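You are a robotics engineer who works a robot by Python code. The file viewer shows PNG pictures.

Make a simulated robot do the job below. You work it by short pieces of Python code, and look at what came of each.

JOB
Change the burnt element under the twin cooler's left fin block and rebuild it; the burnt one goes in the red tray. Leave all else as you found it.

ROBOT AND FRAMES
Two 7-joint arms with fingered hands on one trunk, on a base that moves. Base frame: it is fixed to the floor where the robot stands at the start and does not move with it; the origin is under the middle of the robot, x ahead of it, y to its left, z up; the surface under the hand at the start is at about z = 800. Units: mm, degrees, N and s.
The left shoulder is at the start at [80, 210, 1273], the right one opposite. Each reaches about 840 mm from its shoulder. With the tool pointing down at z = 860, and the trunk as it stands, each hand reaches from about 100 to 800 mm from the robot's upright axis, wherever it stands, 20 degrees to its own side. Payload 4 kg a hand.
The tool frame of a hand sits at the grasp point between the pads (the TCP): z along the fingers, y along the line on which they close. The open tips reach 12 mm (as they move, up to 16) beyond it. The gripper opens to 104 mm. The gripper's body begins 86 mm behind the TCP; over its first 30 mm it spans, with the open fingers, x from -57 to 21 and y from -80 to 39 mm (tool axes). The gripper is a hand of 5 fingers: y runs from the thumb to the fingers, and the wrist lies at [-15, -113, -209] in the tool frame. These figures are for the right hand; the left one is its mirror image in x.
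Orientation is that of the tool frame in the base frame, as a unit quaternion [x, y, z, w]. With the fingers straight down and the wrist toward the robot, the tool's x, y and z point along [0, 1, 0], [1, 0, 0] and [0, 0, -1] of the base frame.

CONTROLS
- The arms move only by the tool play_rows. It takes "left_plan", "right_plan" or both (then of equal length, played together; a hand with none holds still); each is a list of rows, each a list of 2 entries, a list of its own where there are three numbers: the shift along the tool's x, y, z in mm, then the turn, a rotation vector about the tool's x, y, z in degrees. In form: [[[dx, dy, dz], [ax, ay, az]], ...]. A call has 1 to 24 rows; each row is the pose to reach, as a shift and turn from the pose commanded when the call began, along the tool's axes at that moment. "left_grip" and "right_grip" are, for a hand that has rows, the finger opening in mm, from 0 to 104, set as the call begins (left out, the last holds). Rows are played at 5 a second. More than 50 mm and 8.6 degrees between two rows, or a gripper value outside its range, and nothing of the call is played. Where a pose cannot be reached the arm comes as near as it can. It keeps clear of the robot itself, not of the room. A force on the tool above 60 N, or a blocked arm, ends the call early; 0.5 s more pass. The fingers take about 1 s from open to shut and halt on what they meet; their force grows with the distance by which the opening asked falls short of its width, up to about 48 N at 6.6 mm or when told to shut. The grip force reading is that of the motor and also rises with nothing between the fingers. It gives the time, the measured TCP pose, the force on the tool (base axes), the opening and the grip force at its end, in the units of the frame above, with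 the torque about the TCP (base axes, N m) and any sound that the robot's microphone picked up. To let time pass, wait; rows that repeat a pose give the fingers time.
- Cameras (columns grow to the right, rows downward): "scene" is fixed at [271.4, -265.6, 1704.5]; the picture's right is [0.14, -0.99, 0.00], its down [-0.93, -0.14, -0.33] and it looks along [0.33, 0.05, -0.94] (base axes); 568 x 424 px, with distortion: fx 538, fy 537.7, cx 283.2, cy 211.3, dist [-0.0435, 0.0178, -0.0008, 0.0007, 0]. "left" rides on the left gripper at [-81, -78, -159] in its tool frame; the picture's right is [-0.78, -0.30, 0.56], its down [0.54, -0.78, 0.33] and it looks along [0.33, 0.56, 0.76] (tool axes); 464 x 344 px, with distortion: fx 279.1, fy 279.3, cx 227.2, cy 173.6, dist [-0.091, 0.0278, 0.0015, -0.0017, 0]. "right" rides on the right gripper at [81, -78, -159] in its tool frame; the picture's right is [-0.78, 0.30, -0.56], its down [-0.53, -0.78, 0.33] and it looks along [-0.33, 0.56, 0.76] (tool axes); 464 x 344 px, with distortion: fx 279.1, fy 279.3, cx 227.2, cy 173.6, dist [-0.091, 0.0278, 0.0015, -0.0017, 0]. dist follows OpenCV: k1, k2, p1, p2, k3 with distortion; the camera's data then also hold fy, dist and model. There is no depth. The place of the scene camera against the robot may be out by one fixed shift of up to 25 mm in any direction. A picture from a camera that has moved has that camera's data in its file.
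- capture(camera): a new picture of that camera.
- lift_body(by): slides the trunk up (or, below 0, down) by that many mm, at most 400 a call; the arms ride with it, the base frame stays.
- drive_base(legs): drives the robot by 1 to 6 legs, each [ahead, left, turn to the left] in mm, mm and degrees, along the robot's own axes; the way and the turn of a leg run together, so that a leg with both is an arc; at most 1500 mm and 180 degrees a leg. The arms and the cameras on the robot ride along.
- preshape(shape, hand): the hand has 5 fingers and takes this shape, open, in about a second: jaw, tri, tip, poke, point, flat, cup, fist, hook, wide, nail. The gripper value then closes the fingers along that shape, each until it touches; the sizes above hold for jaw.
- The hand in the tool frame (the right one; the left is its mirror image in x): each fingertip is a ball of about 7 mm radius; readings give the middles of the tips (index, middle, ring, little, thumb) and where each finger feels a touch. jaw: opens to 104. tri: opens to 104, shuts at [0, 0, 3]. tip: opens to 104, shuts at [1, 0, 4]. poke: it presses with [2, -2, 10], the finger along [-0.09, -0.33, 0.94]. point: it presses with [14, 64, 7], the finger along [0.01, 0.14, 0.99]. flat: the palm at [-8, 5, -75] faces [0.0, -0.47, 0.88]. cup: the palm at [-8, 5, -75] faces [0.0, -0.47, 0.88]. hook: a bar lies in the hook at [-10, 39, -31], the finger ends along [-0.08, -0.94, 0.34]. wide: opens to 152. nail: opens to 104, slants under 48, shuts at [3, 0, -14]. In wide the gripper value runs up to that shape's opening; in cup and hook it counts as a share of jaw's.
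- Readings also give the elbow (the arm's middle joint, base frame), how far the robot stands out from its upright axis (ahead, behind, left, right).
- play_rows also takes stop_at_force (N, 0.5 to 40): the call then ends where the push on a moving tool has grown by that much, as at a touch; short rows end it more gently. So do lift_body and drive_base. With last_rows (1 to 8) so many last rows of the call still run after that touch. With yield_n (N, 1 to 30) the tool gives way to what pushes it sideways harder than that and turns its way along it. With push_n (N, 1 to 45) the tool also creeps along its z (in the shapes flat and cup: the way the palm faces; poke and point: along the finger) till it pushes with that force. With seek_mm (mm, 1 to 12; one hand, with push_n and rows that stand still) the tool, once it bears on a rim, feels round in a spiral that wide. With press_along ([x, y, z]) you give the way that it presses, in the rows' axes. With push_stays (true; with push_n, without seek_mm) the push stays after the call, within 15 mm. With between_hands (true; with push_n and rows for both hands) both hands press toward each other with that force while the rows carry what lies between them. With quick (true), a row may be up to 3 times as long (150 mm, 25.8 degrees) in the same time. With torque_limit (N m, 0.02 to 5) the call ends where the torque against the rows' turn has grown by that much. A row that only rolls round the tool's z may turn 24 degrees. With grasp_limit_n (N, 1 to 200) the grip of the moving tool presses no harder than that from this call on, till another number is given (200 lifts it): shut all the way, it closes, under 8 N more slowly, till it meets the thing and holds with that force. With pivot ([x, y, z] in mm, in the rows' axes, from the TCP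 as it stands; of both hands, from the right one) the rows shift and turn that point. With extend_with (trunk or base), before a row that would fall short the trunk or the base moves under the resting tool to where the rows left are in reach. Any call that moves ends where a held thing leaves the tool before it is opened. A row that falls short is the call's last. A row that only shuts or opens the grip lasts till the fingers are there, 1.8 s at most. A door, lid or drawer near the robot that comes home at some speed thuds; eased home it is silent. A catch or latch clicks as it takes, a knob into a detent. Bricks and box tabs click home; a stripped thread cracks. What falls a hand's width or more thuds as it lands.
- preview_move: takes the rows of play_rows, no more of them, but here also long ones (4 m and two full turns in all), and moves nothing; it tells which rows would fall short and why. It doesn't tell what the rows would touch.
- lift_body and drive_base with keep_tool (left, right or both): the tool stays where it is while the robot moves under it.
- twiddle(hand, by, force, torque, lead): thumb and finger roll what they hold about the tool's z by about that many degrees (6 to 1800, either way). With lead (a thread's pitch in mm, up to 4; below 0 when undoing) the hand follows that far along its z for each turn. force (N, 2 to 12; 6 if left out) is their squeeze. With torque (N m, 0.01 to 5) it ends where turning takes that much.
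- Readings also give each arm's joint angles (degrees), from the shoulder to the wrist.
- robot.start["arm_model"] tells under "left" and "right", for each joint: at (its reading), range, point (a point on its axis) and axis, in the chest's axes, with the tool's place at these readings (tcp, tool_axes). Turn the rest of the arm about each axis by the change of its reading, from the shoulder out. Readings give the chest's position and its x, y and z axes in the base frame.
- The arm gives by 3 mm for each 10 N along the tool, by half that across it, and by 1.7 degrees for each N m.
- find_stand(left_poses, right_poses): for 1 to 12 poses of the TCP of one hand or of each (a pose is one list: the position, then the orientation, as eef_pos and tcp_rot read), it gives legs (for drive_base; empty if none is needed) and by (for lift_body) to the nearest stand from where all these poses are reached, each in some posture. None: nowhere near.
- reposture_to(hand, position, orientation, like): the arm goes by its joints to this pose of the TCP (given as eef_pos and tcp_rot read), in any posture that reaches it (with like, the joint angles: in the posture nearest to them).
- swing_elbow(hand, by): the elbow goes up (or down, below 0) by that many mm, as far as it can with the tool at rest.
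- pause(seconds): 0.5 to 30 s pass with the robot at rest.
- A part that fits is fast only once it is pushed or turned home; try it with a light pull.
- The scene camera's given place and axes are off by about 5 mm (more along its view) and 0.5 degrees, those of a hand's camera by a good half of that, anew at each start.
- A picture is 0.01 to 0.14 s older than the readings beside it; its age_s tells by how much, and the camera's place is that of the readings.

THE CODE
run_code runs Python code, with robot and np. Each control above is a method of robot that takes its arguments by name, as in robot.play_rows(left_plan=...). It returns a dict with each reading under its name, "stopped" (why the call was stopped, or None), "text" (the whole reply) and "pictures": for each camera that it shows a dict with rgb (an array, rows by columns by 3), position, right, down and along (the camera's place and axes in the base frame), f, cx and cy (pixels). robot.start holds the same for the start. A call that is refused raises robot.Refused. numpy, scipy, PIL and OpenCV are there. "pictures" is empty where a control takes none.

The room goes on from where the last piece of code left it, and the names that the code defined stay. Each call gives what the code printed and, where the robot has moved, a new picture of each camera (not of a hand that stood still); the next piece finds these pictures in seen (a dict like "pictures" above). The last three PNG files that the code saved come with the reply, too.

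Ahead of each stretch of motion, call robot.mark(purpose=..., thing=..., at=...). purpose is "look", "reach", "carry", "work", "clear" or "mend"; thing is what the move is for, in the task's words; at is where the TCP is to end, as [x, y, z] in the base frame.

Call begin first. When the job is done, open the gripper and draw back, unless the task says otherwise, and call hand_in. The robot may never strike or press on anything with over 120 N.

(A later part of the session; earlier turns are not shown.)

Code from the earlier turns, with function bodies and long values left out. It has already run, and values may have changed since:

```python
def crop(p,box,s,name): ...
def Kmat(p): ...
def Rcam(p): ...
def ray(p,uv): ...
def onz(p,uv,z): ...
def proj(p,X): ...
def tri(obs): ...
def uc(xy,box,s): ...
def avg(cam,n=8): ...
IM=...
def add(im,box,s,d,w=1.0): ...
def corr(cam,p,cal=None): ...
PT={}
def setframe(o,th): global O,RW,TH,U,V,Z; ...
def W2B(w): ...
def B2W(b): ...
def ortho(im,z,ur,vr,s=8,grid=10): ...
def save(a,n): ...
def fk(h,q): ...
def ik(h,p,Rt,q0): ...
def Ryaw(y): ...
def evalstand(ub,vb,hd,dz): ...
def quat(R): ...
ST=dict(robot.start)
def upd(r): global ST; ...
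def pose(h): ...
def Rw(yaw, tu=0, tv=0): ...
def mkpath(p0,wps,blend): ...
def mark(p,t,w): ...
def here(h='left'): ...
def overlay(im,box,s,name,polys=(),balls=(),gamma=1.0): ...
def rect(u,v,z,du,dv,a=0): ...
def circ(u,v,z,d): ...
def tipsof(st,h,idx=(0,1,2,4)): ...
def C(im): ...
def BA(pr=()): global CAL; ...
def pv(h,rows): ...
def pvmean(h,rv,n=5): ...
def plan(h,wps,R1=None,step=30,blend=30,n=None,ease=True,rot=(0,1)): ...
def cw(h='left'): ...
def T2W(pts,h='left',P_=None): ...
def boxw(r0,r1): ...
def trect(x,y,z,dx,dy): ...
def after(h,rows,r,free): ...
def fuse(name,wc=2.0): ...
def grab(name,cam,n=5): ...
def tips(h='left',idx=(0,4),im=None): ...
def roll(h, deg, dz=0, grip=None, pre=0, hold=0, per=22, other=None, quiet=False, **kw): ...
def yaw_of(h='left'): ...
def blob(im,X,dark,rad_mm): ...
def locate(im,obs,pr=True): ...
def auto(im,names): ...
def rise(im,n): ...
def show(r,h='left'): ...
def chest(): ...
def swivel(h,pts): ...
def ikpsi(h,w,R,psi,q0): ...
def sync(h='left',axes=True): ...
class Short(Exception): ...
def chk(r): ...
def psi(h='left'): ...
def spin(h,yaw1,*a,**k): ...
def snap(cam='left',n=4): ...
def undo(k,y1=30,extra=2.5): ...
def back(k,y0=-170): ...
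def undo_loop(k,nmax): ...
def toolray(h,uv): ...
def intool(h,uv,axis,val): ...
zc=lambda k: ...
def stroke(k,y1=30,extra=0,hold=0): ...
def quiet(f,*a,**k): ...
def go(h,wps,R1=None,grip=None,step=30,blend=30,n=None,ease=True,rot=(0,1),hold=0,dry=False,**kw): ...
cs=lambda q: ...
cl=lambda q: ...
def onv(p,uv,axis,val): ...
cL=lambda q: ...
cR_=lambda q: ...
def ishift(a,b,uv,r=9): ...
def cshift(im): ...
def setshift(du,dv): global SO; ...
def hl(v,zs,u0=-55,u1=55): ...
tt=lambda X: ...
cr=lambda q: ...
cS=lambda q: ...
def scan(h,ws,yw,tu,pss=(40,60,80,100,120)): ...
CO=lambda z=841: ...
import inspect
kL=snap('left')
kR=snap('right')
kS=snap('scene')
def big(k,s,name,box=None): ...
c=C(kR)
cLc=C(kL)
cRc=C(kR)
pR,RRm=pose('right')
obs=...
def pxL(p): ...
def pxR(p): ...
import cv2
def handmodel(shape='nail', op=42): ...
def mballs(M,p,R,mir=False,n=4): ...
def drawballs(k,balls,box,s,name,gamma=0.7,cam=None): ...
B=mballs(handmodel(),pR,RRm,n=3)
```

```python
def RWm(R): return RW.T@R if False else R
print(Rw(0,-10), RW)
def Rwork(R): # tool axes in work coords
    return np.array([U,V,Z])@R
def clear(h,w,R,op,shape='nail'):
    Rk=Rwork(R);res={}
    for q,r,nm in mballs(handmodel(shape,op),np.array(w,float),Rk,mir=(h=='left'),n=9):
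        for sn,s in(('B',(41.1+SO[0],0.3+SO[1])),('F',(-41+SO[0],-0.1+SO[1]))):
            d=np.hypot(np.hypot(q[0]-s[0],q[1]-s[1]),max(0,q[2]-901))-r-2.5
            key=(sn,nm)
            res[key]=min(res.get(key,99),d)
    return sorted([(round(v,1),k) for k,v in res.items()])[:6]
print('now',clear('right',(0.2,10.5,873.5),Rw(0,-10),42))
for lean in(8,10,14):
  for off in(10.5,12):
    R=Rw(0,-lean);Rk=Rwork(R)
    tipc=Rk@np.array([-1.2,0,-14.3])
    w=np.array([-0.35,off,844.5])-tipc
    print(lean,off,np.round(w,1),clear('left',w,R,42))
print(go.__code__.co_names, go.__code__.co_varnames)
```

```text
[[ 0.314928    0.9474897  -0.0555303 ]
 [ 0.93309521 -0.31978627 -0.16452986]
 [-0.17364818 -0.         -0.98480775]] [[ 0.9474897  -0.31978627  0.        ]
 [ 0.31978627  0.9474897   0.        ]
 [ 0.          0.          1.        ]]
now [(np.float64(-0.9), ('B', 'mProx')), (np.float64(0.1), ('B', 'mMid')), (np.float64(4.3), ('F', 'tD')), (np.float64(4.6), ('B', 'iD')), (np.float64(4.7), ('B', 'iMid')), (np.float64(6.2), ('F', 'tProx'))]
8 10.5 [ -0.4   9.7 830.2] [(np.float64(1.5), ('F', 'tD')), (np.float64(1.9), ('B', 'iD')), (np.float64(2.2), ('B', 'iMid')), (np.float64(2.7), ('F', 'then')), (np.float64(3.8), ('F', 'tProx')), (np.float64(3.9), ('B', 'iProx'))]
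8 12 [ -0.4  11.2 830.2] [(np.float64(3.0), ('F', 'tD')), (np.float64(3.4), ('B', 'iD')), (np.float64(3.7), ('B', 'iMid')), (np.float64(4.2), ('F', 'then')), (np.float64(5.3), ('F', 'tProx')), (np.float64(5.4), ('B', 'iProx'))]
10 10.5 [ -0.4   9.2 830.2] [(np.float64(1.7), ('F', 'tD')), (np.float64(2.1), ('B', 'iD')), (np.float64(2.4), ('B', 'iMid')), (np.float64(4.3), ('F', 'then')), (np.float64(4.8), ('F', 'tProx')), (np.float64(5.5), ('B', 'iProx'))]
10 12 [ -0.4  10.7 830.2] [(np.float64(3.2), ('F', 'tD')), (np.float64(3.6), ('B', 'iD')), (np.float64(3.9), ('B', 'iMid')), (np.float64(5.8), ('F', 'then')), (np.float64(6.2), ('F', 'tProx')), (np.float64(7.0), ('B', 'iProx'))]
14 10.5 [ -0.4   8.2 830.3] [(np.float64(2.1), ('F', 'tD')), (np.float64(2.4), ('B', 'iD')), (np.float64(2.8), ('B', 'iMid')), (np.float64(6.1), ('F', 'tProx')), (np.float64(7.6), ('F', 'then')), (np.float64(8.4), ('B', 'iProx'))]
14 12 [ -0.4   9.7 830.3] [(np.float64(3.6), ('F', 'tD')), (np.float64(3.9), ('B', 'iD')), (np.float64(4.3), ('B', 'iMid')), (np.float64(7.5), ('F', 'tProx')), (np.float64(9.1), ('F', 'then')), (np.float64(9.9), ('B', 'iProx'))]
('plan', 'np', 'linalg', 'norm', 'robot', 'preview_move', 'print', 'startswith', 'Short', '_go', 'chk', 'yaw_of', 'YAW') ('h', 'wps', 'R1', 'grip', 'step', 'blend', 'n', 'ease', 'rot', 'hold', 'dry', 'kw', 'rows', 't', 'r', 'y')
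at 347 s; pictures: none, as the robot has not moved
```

```python
print(cw('right'), cw('left'))
for tgt,R1 in [((-150,-450,975),Rw(10)),((-120,-470,975),Rw(0)),((-170,-430,960),Rw(0))]:
    try:
        rows=go('right',[(0.2,11,935),(-20,-80,970),tgt],R1=R1,step=38,blend=30,rot=(0.25,1),dry=True)
        print(tgt,type(rows),len(rows) if rows is not None else None)
    except Exception as e: print(tgt,'ERR',e)
```

```text
[  0.2  10.5 873.5] [-55. 220. 890.]
every row is in reach
right fingertips at the last pose, as now bent (base frame): [[264.0, -545.0, 988.0], [231.0, -550.0, 1021.0], [226.0, -565.0, 1029.0], [223.0, -576.0, 1036.0], [208.0, -536.0, 990.0]]
(-150, -450, 975) ERR object of type 'bool' has no len()
every row is in reach
right fingertips at the last pose, as now bent (base frame): [[285.0, -578.0, 988.0], [252.0, -578.0, 1021.0], [244.0, -592.0, 1029.0], [239.0, -602.0, 1036.0], [231.0, -560.0, 989.0]]
(-120, -470, 975) ERR object of type 'bool' has no len()
right hand would fall short: row 11, 12, 13, 14, 15, 16, 17, 18, 19 (row 11: the arm would meet the robot's body; short by 34.0 mm and 1.0 degrees; another posture of the arm reaches the last pose; with extend_with the robot looks for a place from which the rows are in reach)
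right fingertips at the last pose, as now bent (base frame): [[250.0, -524.0, 973.0], [217.0, -524.0, 1007.0], [209.0, -538
(-170, -430, 960) ERR object of type 'bool' has no len()
at 347 s; pictures: scene
```

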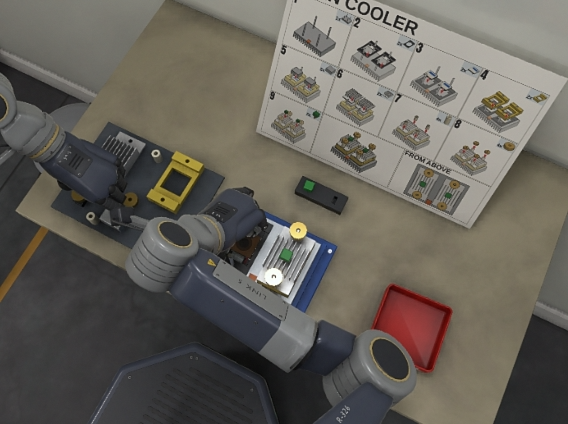

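```python
mark('clear','right hand away from the cooler',(-120,-470,975))
r=go('right',[(0.2,11,935),(-20,-80,970),(-120,-470,975)],R1=Rw(0),step=38,blend=30,rot=(0.25,1))
show(r,'right')
tipc=Rwork(Rw(0,-10))@np.array([-1.2,0,-14.3]);print(tipc)
go('left',[(-50,200,925),(-0.4,40,935),(-0.4,9.8,915)],R1=Rw(0,-10),n=20,ease=False,rot=(0,0.95),dry=True)
```

```text
right W [-118.3 -470.3  971.9] yaw 0.1 tilt [-0.6  0.1] F [-0.3  0.3 -0.5]  T [ 0.02 -0.    0.02] gap 42.5 gf 0.1 t 352.2
   meas-cmd [ 1.73 -0.32 -3.1 ] [0.15 0.6  0.1 ] cmd [-120. -470.  975.]
right W [-118.3 -470.3  971.9] yaw 0.1 tilt [-0.6  0.1] F [-0.3  0.3 -0.5]  T [ 0.02 -0.    0.02] gap 42.5 gf 0.1 t 352.2
[ 0.          1.30139964 14.29112868]
every row is in reach
left fingertips at the last pose, as now bent (base frame): [[551.0, -163.0, 910.0], [524.0, -135.0, 959.0], [527.0, -118.0, 964.0], [530.0, -105.0, 969.0], [492.0, -143.0, 912.0]]
at 352 s; pictures: scene, right
```

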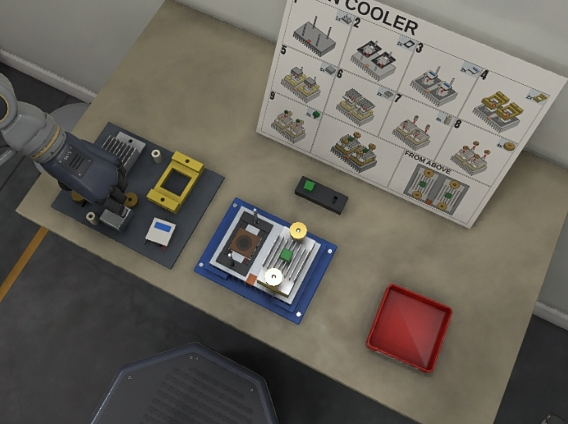

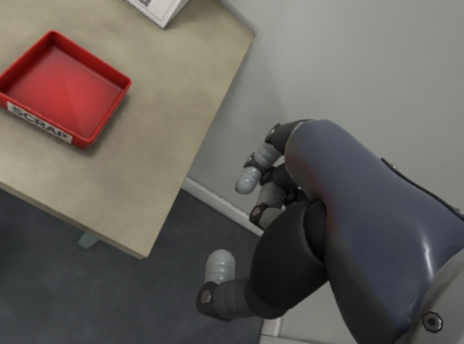

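```python
kS=snap('scene',8);kL=snap('left',8);kR=snap('right',6)
print(cshift(IM[kS][1]['rgb']) if False else '')
try: print(cshift(kS))
except Exception as e:
    print('e',e)
    try: print(cshift(IM[kS][1]))
    except Exception as e: print('e',e); print(cshift(IM[kS][1]['rgb']))
big(kS,8,'S.png',(350,270,470,390));big(kR,6,'R.png',(0,20,150,160)); big(kL,9,'L.png',(110,30,250,160))
```

```text
nutFR [ 0.04 -0.06]; nutBR [ 0.05 -0.16]; greenR [-0.48 -1.01]; orange [0.16 0.03]; scrBR [-0.09 -0.02]; scrFR [ 0. -0.]; scrFL [ 0.01 -0.03]; 
{'nutFR': array([ 0.04369785, -0.05846212,  0.        ]), 'nutBR': array([ 0.05270166, -0.15843055,  0.        ]), 'greenR': array([-0.48394674, -1.00771846,  0.        ]), 'orange': array([0.15807246, 0.02891011, 0.        ]), 'scrBR': array([-0.0885517 , -0.01599745,  0.        ]), 'scrFR': array([ 0.00450794, -0.00202243,  0.        ]), 'scrFL': array([ 0.00769841, -0.02534518,  0.        ])}
at 352 s; pictures: S.png, R.png, L.png
```

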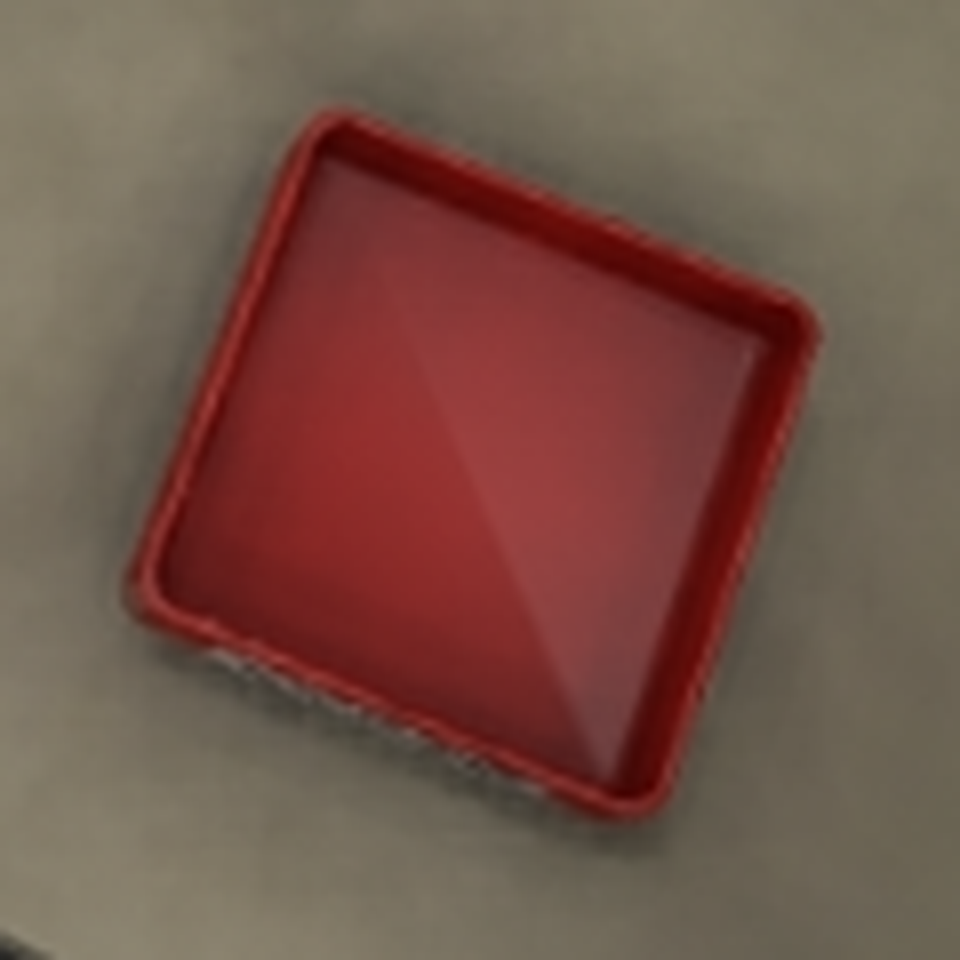

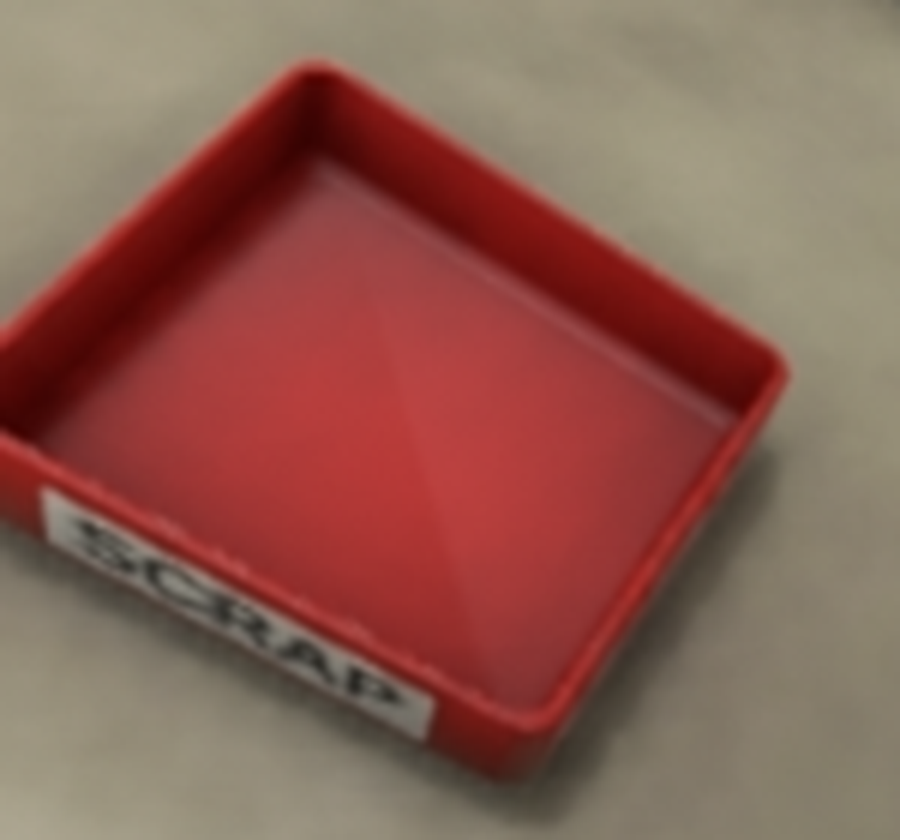

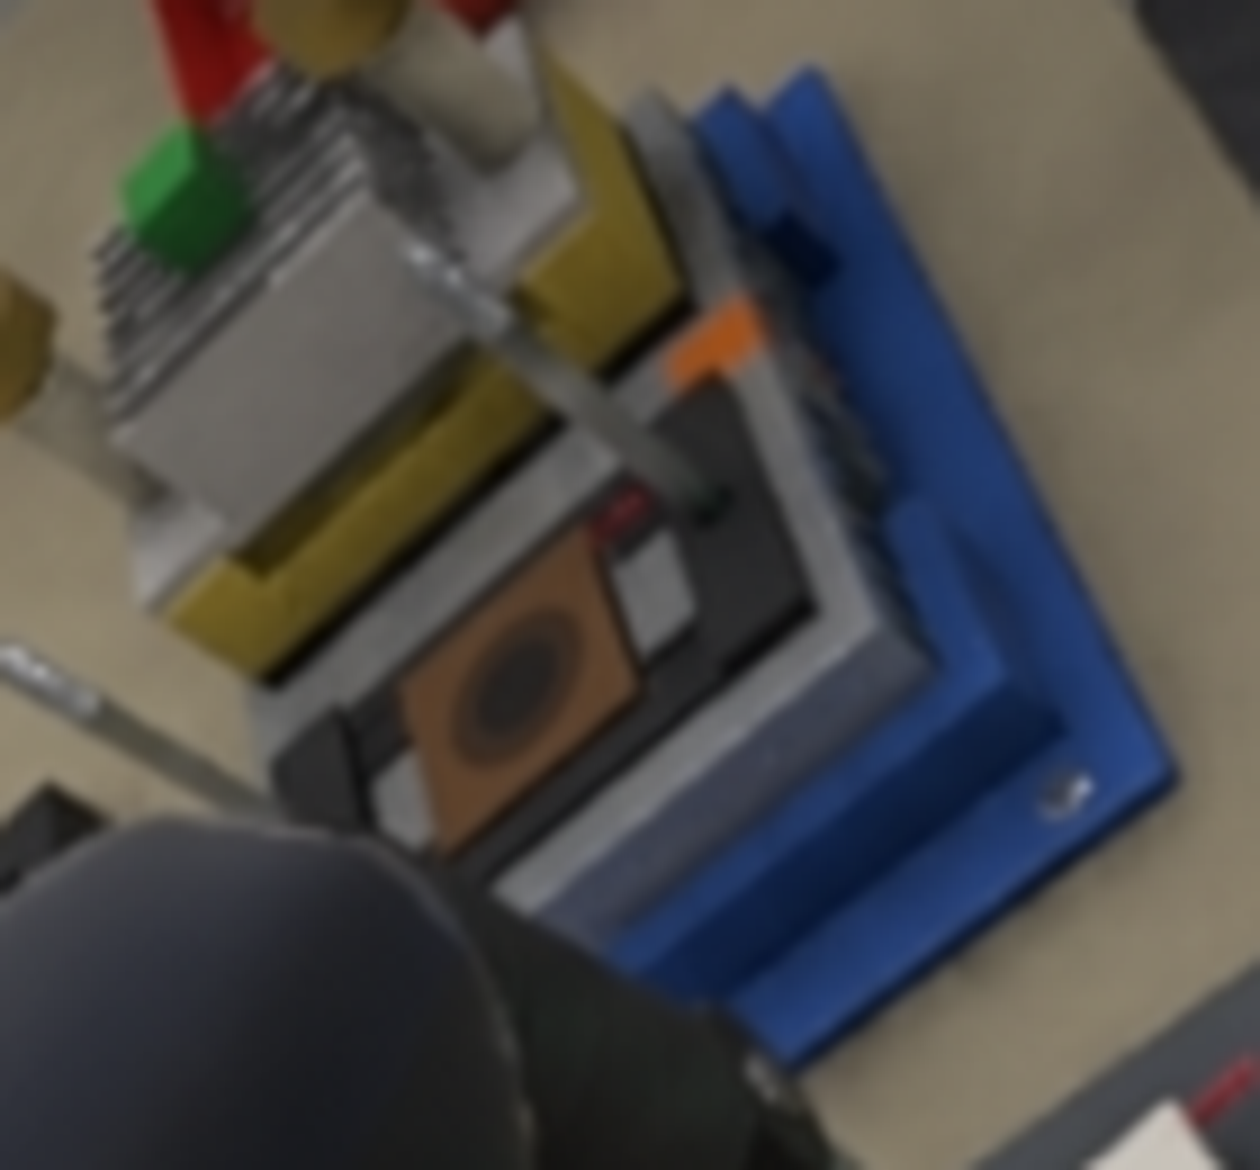

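```python
setshift(0.05,-0.1);print(SO)
cS_=C(kS);cR2=C(kR)
def px(p,box,s): return np.array([box[0]+p[0]/s-0.5,box[1]+p[1]/s-0.5])
for a,b in [((325,105),(313,58)),((822,312),(792,365)),((650,825),(530,735))]:
    X,e=tri([(cS_,px(a,(350,270),8)),(cR2,px(b,(0,20),6))]);print(np.round(B2W(X),1),e)
print(np.round(B2W(onz(cS_,px((130,600),(350,270),8),830)),1))
X,e=tri([(cS_,px((765,335),(350,270),8)),(cR2,px((735,425),(0,20),6))]);print('floor',np.round(B2W(X),1),e)
RE=Rw(0,-10)
mark('reach','burnt element',(0,9.8,831))
r=robot.preshape(shape='nail',hand='left');upd(r)
r=go('left',[(-50,200,925),(0,40,935),(0,9.8,905)],R1=RE,grip=42,n=20,ease=False,rot=(0,0.85))
print(psi('left'),ST['left_joint angles'],ST['left_fingertips'])
k1=snap('left');
```

```text
[ 0.05 -0.1 ]
[  50.6 -242.5  829.7] [array([-0.46,  0.19]), array([ 0.73, -0.07])]
[  57.7 -349.4  829.4] [array([-0.49,  0.07]), array([0.61, 0.  ])]
[ -52.  -355.2  834.3] [array([-0.49,  0.19]), array([ 0.77, -0.19])]
[ -57.5 -248.4  830. ]
floor [  54.5 -345.3  804.9] [array([-0.83,  0.16]), array([ 1.04, -0.04])]
left W [ -1.5   9.  903.4] yaw 0.1 tilt [-0.3 -9.6] F [-0.1  0.4 -0.2]  T [ 0.01 -0.02  0.  ] gap 42.4 gf 0.1 t 357.4
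   meas-cmd [-1.52 -0.82 -1.6 ] [0.33 0.31 0.09] cmd [  0.    9.8 905. ]
   psi 61 [28.6, 56.7, -91.5, 117.1, 23.4, -90.0, 84.0] elbow [-123.  346. 1028.] chest z 1193.5
None [28.6, 56.7, -91.5, 117.1, 23.4, -90.0, 84.0] [[-0.6, 28.3, -13.4], [9.6, -3.9, -47.7], [25.4, -6.7, -55.3], [36.1, -8.6, -60.8], [-0.9, -28.0, -14.9]]
at 357 s; pictures: scene, left
```

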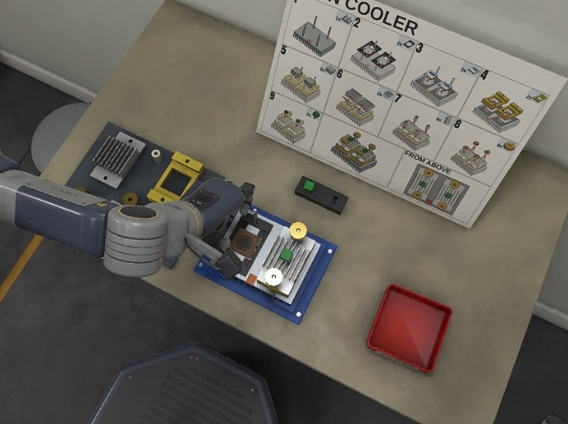

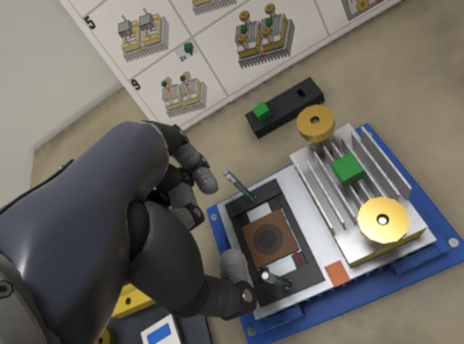

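```python
print(PT)
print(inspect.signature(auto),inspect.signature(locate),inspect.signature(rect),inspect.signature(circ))
big(k1,6,'L.png',(190,150,390,344))
```

```text
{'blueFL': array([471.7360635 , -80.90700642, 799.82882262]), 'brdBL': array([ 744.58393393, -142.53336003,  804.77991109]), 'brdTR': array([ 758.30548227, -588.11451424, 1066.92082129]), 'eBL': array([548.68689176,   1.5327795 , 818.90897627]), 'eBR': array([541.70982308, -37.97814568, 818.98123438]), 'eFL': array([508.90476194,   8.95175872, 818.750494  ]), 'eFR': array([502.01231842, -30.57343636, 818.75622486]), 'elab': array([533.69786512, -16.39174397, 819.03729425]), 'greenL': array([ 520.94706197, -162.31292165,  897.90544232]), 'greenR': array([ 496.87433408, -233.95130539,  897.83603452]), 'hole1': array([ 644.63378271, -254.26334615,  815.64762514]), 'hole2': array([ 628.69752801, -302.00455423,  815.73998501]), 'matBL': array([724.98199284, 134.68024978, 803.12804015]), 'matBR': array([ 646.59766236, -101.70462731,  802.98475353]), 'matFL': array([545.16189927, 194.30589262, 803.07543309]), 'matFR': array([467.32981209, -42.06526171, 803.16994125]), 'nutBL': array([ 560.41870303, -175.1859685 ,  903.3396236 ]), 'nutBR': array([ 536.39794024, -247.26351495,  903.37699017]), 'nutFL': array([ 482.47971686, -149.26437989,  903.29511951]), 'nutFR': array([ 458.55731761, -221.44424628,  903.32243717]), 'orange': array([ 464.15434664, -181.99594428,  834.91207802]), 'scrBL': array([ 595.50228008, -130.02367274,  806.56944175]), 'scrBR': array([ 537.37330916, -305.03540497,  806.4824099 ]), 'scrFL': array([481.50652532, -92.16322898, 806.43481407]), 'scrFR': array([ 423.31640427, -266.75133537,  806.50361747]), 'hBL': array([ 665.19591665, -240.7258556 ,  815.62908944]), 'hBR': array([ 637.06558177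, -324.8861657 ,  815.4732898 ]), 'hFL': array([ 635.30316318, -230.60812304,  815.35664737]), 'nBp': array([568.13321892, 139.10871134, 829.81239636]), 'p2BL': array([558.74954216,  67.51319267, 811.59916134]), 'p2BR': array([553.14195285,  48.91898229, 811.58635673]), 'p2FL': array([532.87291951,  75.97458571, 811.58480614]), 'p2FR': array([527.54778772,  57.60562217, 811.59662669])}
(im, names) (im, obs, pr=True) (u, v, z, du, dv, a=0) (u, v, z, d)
at 357 s; pictures: L.png
```

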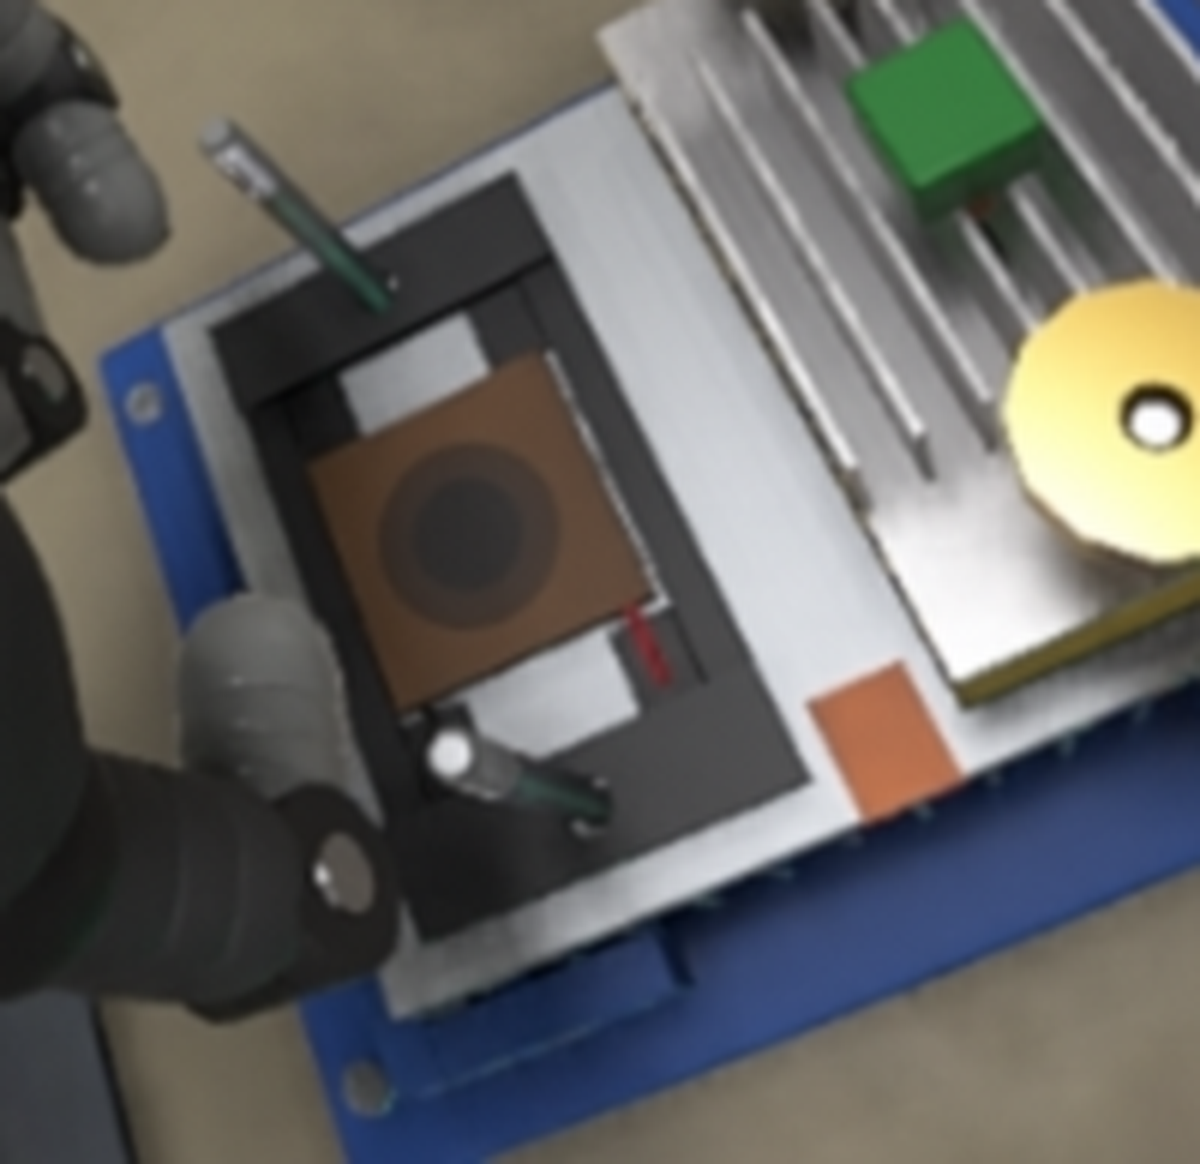

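```python
print(auto(k1,['scrFL','scrBL','scrFR','orange','greenR']))
c=C(k1)
bx=(190,150)
for nm,p,z in [('BL',(307,464),841),('BR',(545,350),841),('FR',(649,592),841),('FL',(401,710),841),('sF',(450,754),901),('sB',(220,137),901),('notchBL',(341,378),837),('notchBR',(468,314),837),('notchFR',(640,712),838),('lead0',(630,610),839),('lead1',(663,685),839),('pocketFR',(668,604),838)]:
    print(nm,np.round(B2W(onz(c,px(p,bx,6),z)),1))
```

```text
4 features
L_76 located TCP [ -0.62   9.22 903.57] shift [-0.27  0.09 -0.6 ] res [ 0.4  0.4  0.3  0.   0.1  0.4 -1.8 -2.9]
[ -0.62241274   9.22406205 903.56599559]
BL [ 20.6  19.7 841. ]
BR [ 19.9 -20.5 841. ]
FR [-18.6 -19.4 841. ]
FL [-19.   19.2 841. ]
sF [-40.3  -0.4 901. ]
sB [ 40.1  -0.9 901. ]
notchBL [ 32.7  10.8 837. ]
notchBR [ 32.6 -11.7 837. ]
notchFR [-31.8 -11.2 838. ]
lead0 [-19.2 -15.7 839. ]
lead1 [-30.1 -15.6 839. ]
pocketFR [-20.4 -20.7 838. ]
at 357 s; pictures: none, as the robot has not moved
```

```python
r=go('left',[(1.1,10.2,895),(1.1,10.2,829)],n=14,ease=False,blend=5,stop_at_force=2.0)
print(ST['left_touch'] if 'left_touch' in r else None, r['stopped'])
sync('left');print(cw('left'))
k2=snap('left');big(k2,6,'L.png',(150,110,350,320))
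```

```text
left W [ -0.5  10.5 833.5] yaw 0.1 tilt [-0.1 -9.8] F [-0.2  0.3  0.4]  T [ 0.   -0.03  0.01] gap 42.4 gf 0.1 t 361.1
   | stopped in row 14 (left hand): the force on the tool changed by as much as was asked; the commanded pose now lies on the row's line, as far along as the tool got
   meas-cmd [-1.64  0.27 -0.  ] [0.2  0.13 0.1 ] cmd [  1.1  10.2 833.5]
None stopped in row 14 (left hand): the force on the tool changed by as much as was asked; the commanded pose now lies on the row's line, as far along as the tool got
sync left [ -0.62  10.1  834.16] yaw -0.01 tilt [ -0.14 -10.03] vs tracked [-1.72 -0.1   0.66] vs meas [-0.08 -0.37  0.66]
[ -0.6227294   10.10254507 834.16412878]
at 361 s; pictures: scene, left, L.png
```

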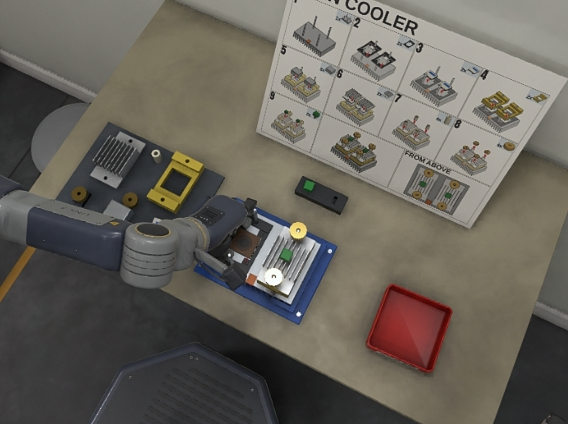

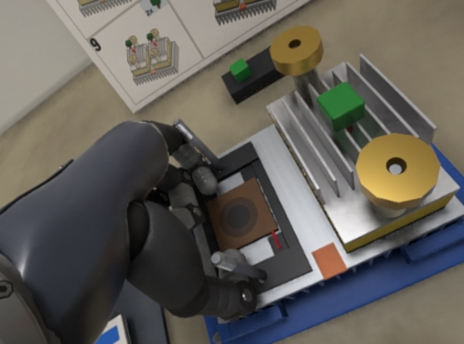

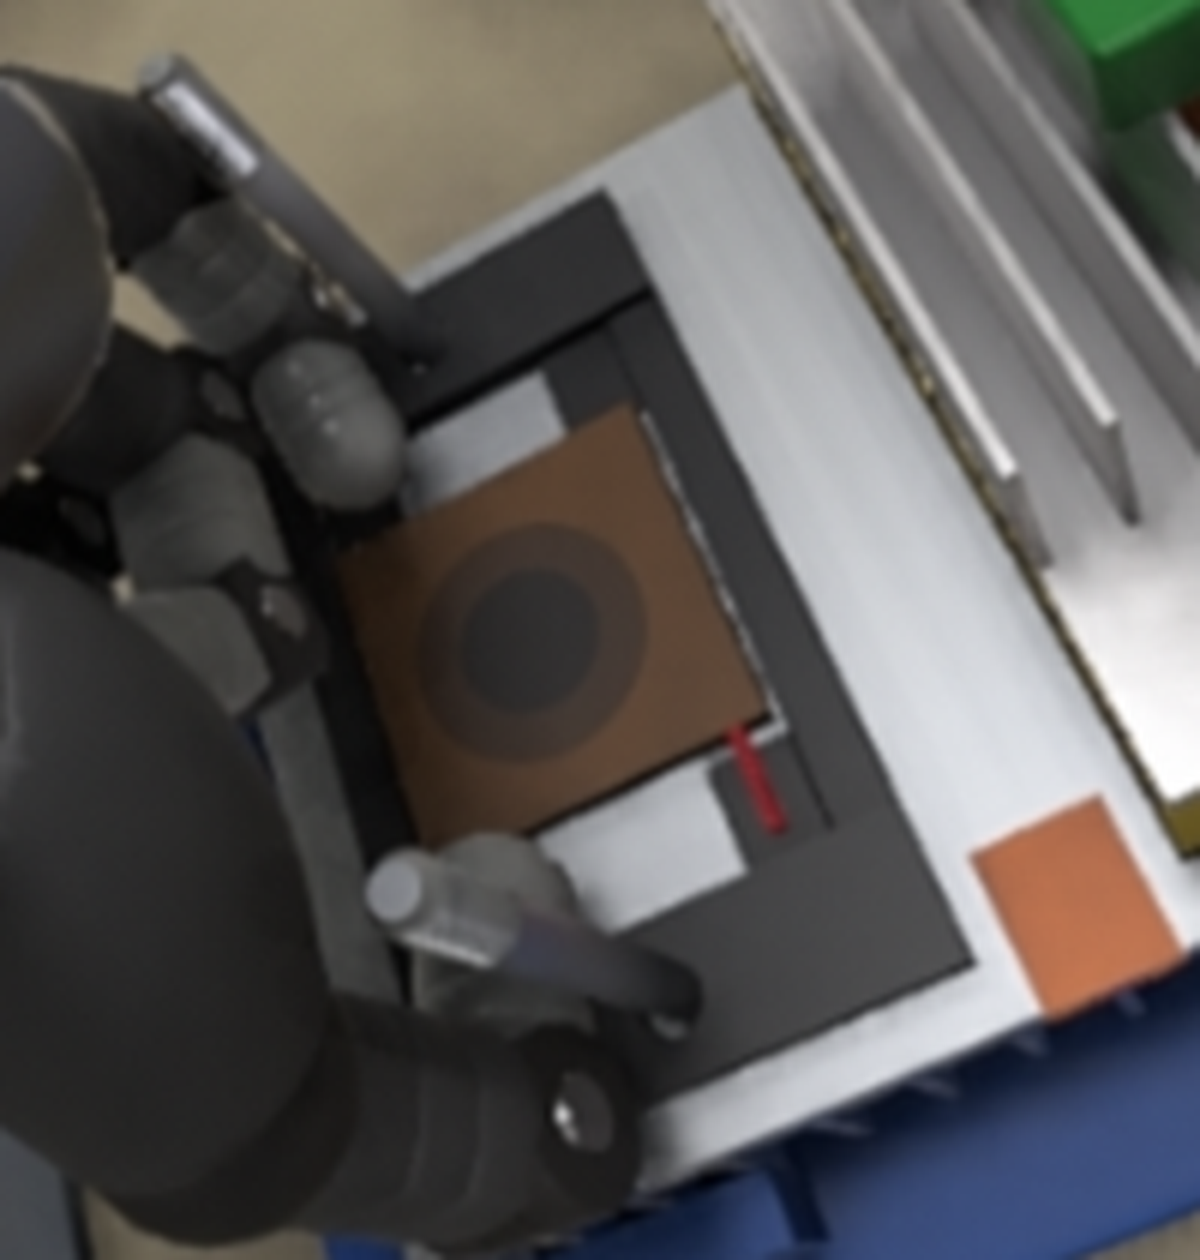

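```python
print(r['text'][:1500])
print(auto(k2,['scrFL','scrFR','orange']))
c=C(k2);bx=(150,110)
for nm,p,z in [('BL',(338,555),841),('BR',(630,401),841),('FR',(770,707),841),('sF',(397,893),901),('sB',(162,75),901),('notchBR',(543,371),837),('notchFR',(746,872),838),('gFR',(974,961),840.6),('gBR',(604,188),840.6)]:
    print(nm,np.round(B2W(onz(c,px(p,bx,6),z)),1))
print(tips('left',(0,4),k2))
```

```text
time_s: 361.1
left_eef_pos: [524.1, -152.1, 833.5]
left_tcp_rot: [0.809, 0.582, -0.07, 0.049]
left_wrist_force: [-0.1, 0.3, 0.4]
left_ft_torque: [-0.01, -0.03, 0.01]
left_finger_gap: 42.4
left_grasp_force: 0.1
left_shape: nail
left_fingertips: [[-0.8, 27.9, -13.9], [9.6, -3.9, -47.7], [25.4, -6.7, -55.3], [36.1, -8.6, -60.8], [-0.9, -28.0, -14.9]]
left_joint angles: [33.6, 50.2, -102.8, 110.8, 13.5, -79.5, 85.5]
left_elbow: [496.0, 225.1, 1003.4]
right_eef_pos: [258.7, -570.3, 971.9]
right_tcp_rot: [0.812, 0.584, -0.002, -0.005]
right_wrist_force: [0.2, 0.0, 0.3]
right_ft_torque: [0.01, 0.01, -0.02]
right_finger_gap: 42.5
right_grasp_force: 0.0
right_shape: nail
right_fingertips: [[1.1, 27.8, -14.0], [-8.9, -4.5, -47.1], [-24.6, -7.2, -54.8], [-36.0, -8.0, -62.2], [1.3, -29.0, -14.7]]
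right_joint angles: [103.4, 38.6, -40.1, 113.6, 61.2, -107.5, -26.3]
right_elbow: [38.7, -397.1, 950.9]
left joints allow a turn about the tool's z of: [360.0, -50.0]
trunk travel left (down, up): [-568.0, 272.0]
robot x, y, heading: [131.9, -27.7, -18.1]
stands out: [481.0, 270.0, 419.0, 537.0]
chest position: [133.3, -31.6, 1193.5]
chest axes: [[0.9495, -0.3137, -0.0017], [0.3137, 0.9495, 0.0009], [0.0013, -0.0014, 1.0]]
stopped in row 14 (left hand): the force on the tool changed by as much as was asked; the commanded pose now lies on the row's line, as far along as the tool got
2 features
L_77 located TCP [  0.87   9.61 833.85] shift [ 1.35 -0.29  0.11] res [ 0.8  1.  -0.6 -0.9]
[  0.86564081   9.60660381 833.85042627]
BL [ 21.1  18.8 841. ]
BR [ 21.  -20.2 841. ]
FR [-18.3 -20.7 841. ]
sF [-40.2  -1.1 901. ]
sB [ 39.9  -1.2 901. ]
notchBR [ 32.8 -11.5 837. ]
notchFR [-31.6 -11.4 838. ]
gFR [-48.4 -28.4 840.6]
gBR [ 49.7 -27.9 840.6]
[(array([ 550.97803511, -160.05850752,  847.46629715]), 7.0), (array([ 498.01918592, -142.17872403,  848.68844055]), 7.0)]
at 361 s; pictures: none, as the robot has not moved
```

```python
mark('work','burnt element: nails down at its edges',(0,10,831))
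z6=[[[0,0,0],[0,0,0]]]*7
dn=(Rwork(RE).T@np.array([0,0,-1.0])).round(4).tolist()
try:
    r=robot.play_rows(left_plan=z6,left_grip=37,push_n=3,grasp_limit_n=5,press_along=dn)
except robot.Refused as e:
    print('ref',e); r=robot.play_rows(left_plan=z6,left_grip=37,push_n=3,grasp_limit_n=5)
upd(r);show(r);print(r['text'][:900]);print([l for l in r['text'].split('\n') if 'touch' in l or 'mean' in l or 'push' in l])
k3=snap('left');big(k3,6,'L.png',(150,110,350,320))
```

```text
left W [  0.5   9.3 831.6] yaw 0.1 tilt [-0.3 -9.9] F [0.9 0.6 3.3] Fm [ 0.1 -0.   3. ] T [-0.02  0.14 -0.01] gap 35.4 gf 1.1 t 363.2
   | left_touch: [[2.9, 21.9, -7.6], -, -, -, [1.4, -30.4, -9.6]]
time_s: 363.2
left_eef_pos: [524.7, -153.5, 831.6]
left_tcp_rot: [0.809, 0.582, -0.072, 0.048]
left_wrist_force: [1.0, 0.3, 3.3]
left_mean force: [0.12, -0.06, 2.95]
left_ft_torque: [0.03, 0.14, -0.01]
left_finger_gap: 35.4
left_grasp_force: 1.1
left_shape: nail
left_fingertips: [[-1.8, 25.9, -13.5], [8.8, -3.2, -50.2], [25.0, -7.7, -58.2], [37.2, -8.1, -63.8], [-0.8, -26.3, -15.7]]
left_touch: [[2.9, 21.9, -7.6], -, -, -, [1.4, -30.4, -9.6]]
left_joint angles: [33.6, 50.1, -102.8, 110.5, 13.6, -79.2, 85.4]
left_elbow: [493.2, 224.6, 1002.8]
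right_eef_pos: [258.4, -570.3, 972.1]
right_tcp_rot: [0.812, 0.584, -0.002, -0.005]
right_wrist_force: [0.0, -0.2, 0.1]
right_mean force: [0.04, -0.14, -0.07]
right_ft_torque: [0.01, 0.0, 0.0]
right_finger_gap: 42.5
right_grasp_force: 0.2
right_shape: nail
right_fingertips: [[1.1, 27.8, -14.0], [-8.9, -4.5, -47.1], [-24.6, -7.2, -54.8], [-36.0, -8.0,
['left_mean force: [0.12, -0.06, 2.95]', 'left_touch: [[2.9, 21.9, -7.6], -, -, -, [1.4, -30.4, -9.6]]', 'right_mean force: [0.04, -0.14, -0.07]']
at 363 s; pictures: scene, left, L.png
```

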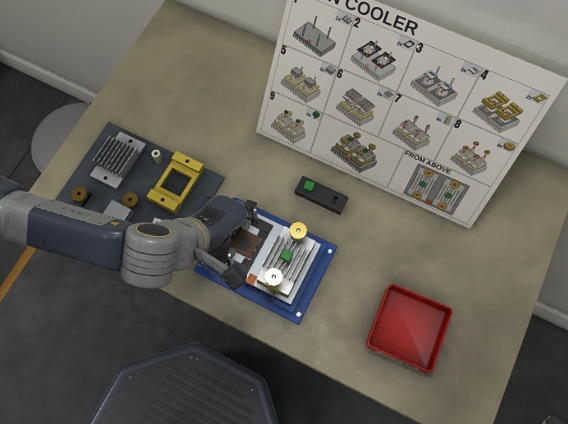

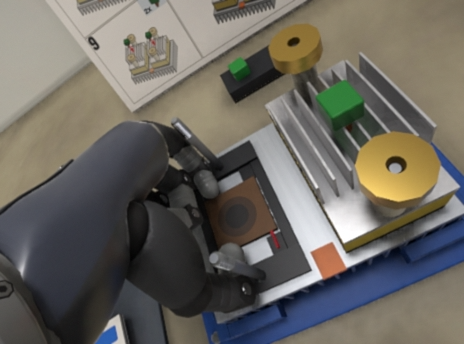

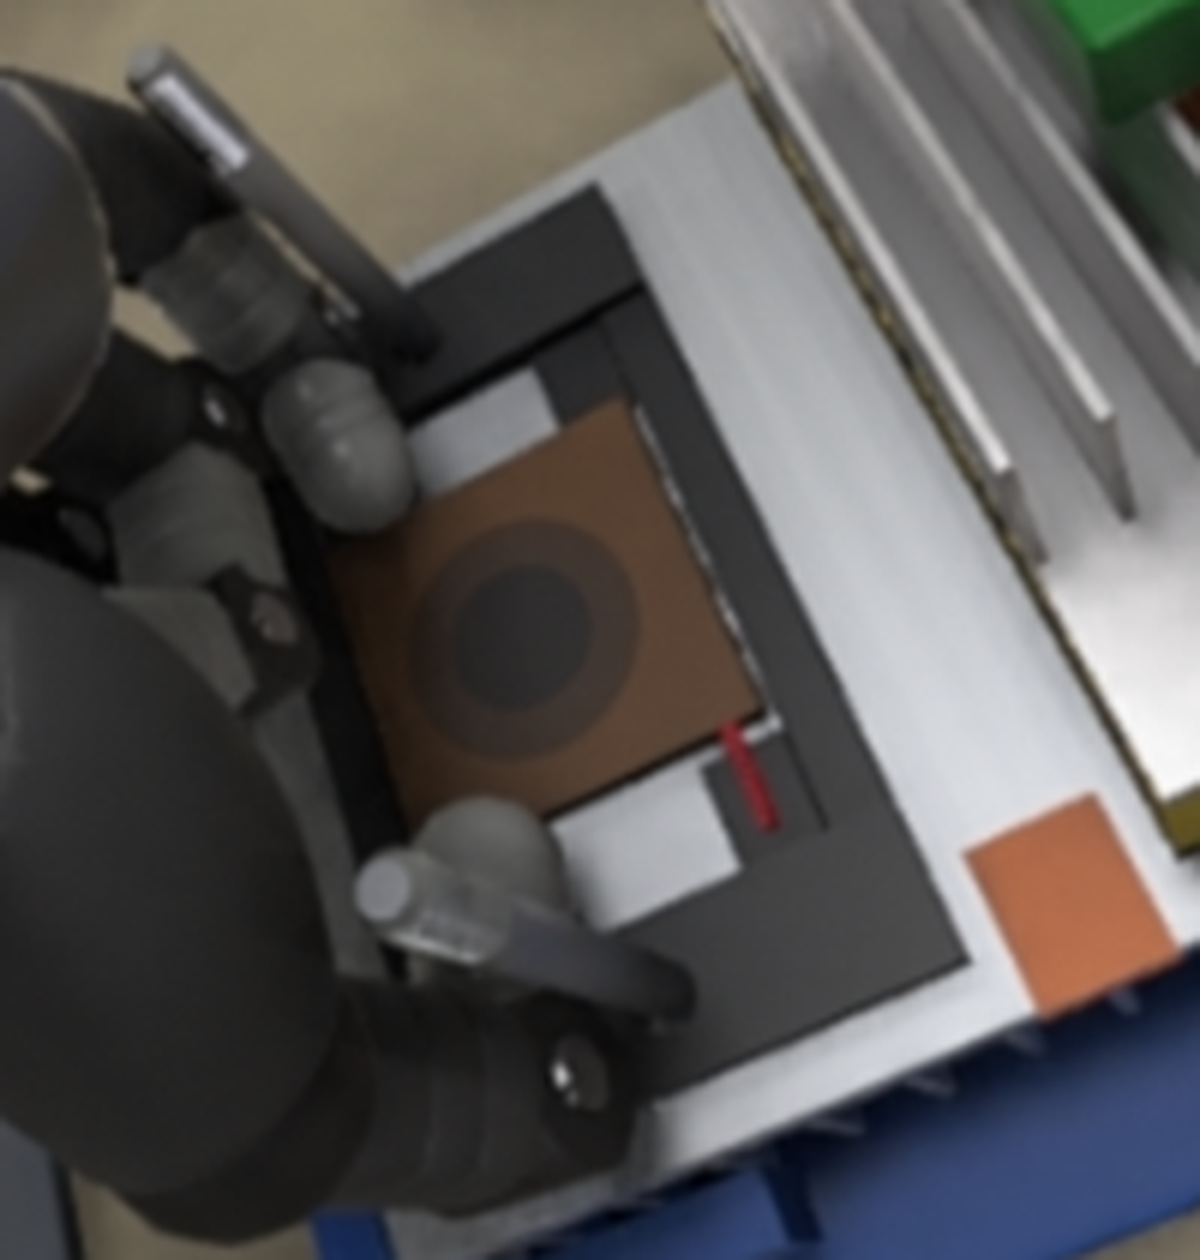

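```python
mark('work','burnt element: pinch with the nails',(0,10,831))
r=robot.play_rows(left_plan=[[[0,0,0],[0,0,0]]]*7,left_grip=0,push_n=3,grasp_limit_n=5,press_along=dn)
upd(r);show(r);print(ST['left_fingertips'])
k4=snap('left');big(k4,6,'L.png',(150,110,350,320))
```

```text
left W [  0.6   9.5 831.7] yaw 0.1 tilt [-0.3 -9.9] F [-0.4 -0.3  1.7] Fm [0.3 0.3 3.2] T [0.03 0.01 0.  ] gap 34.8 gf 5.2 t 364.8
   | left_touch: [[1.9, 19.6, -7.8], -, -, -, [1.6, -23.9, -8.1]]
[[-1.8, 25.9, -13.5], [9.2, -3.3, -57.4], [24.5, -4.9, -64.2], [37.7, -6.2, -69.2], [-0.8, -26.3, -15.7]]
at 365 s; pictures: scene, L.png
```

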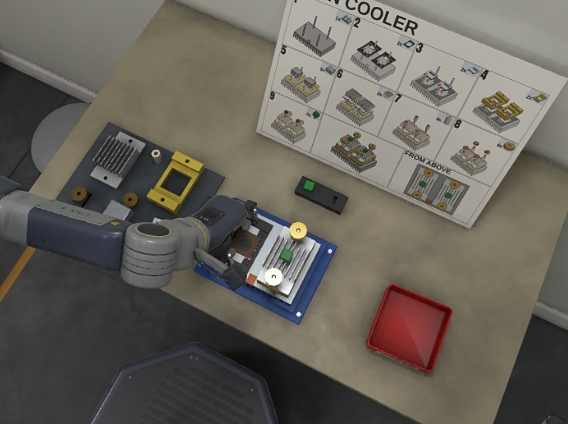

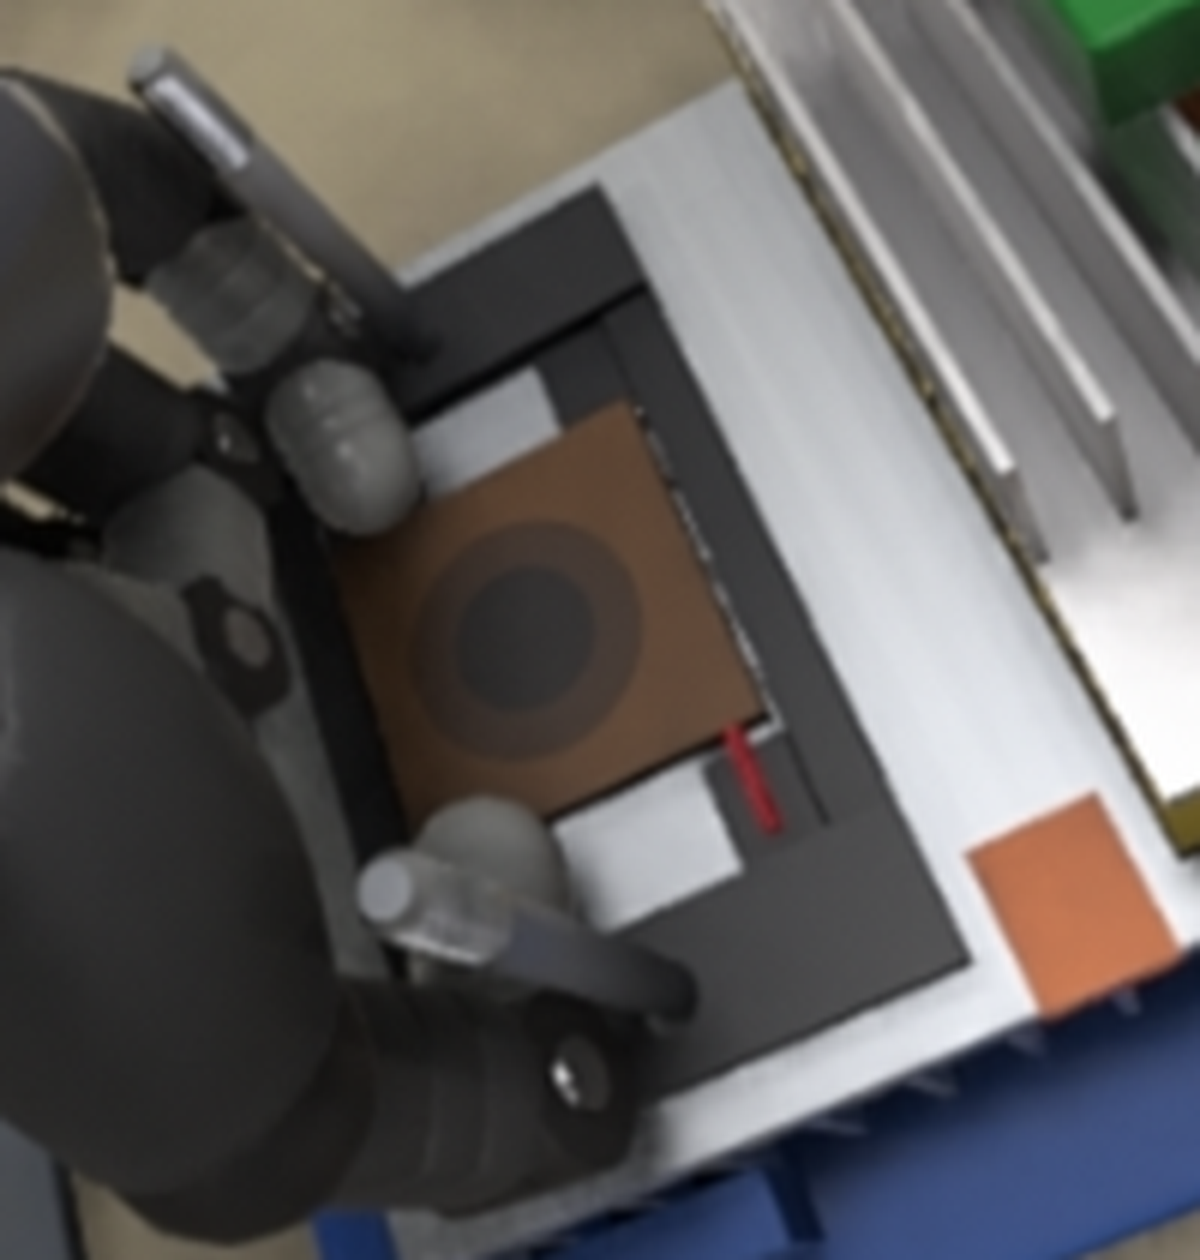

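```python
sync('left');w=cw('left');print(w)
mark('carry','burnt element',(w[0],w[1],860))
r=go('left',[(w[0],w[1],w[2]+26)],n=6,ease=True)
print(ST['left_fingertips'])
k5=snap('left');big(k5,6,'L.png',(150,110,350,320))
```

```text
sync left [ -0.24   9.96 831.38] yaw -0.01 tilt [-0.14 -9.98] vs tracked [ 0.39 -0.14 -2.78] vs meas [-0.87  0.47 -0.32]
[ -0.23615014   9.96423172 831.38212597]
left W [  0.5   9.3 858. ] yaw -0.0 tilt [-0.3 -9.8] F [ 0.1 -1.  -0.7]  T [-0.    0.03 -0.03] gap 34.6 gf 5.3 t 366.3
   | left_touch: [[2.9, 20.6, -8.5], -, -, -, [2.1, -19.8, -7.5]]
   meas-cmd [ 0.71 -0.63  0.62] [0.19 0.13 0.01] cmd [ -0.2  10.  857.4]
[[-1.6, 23.8, -13.7], [9.2, -3.3, -57.4], [24.5, -4.9, -64.2], [37.7, -6.2, -69.2], [-0.8, -26.3, -15.7]]
at 366 s; pictures: scene, left, L.png
```

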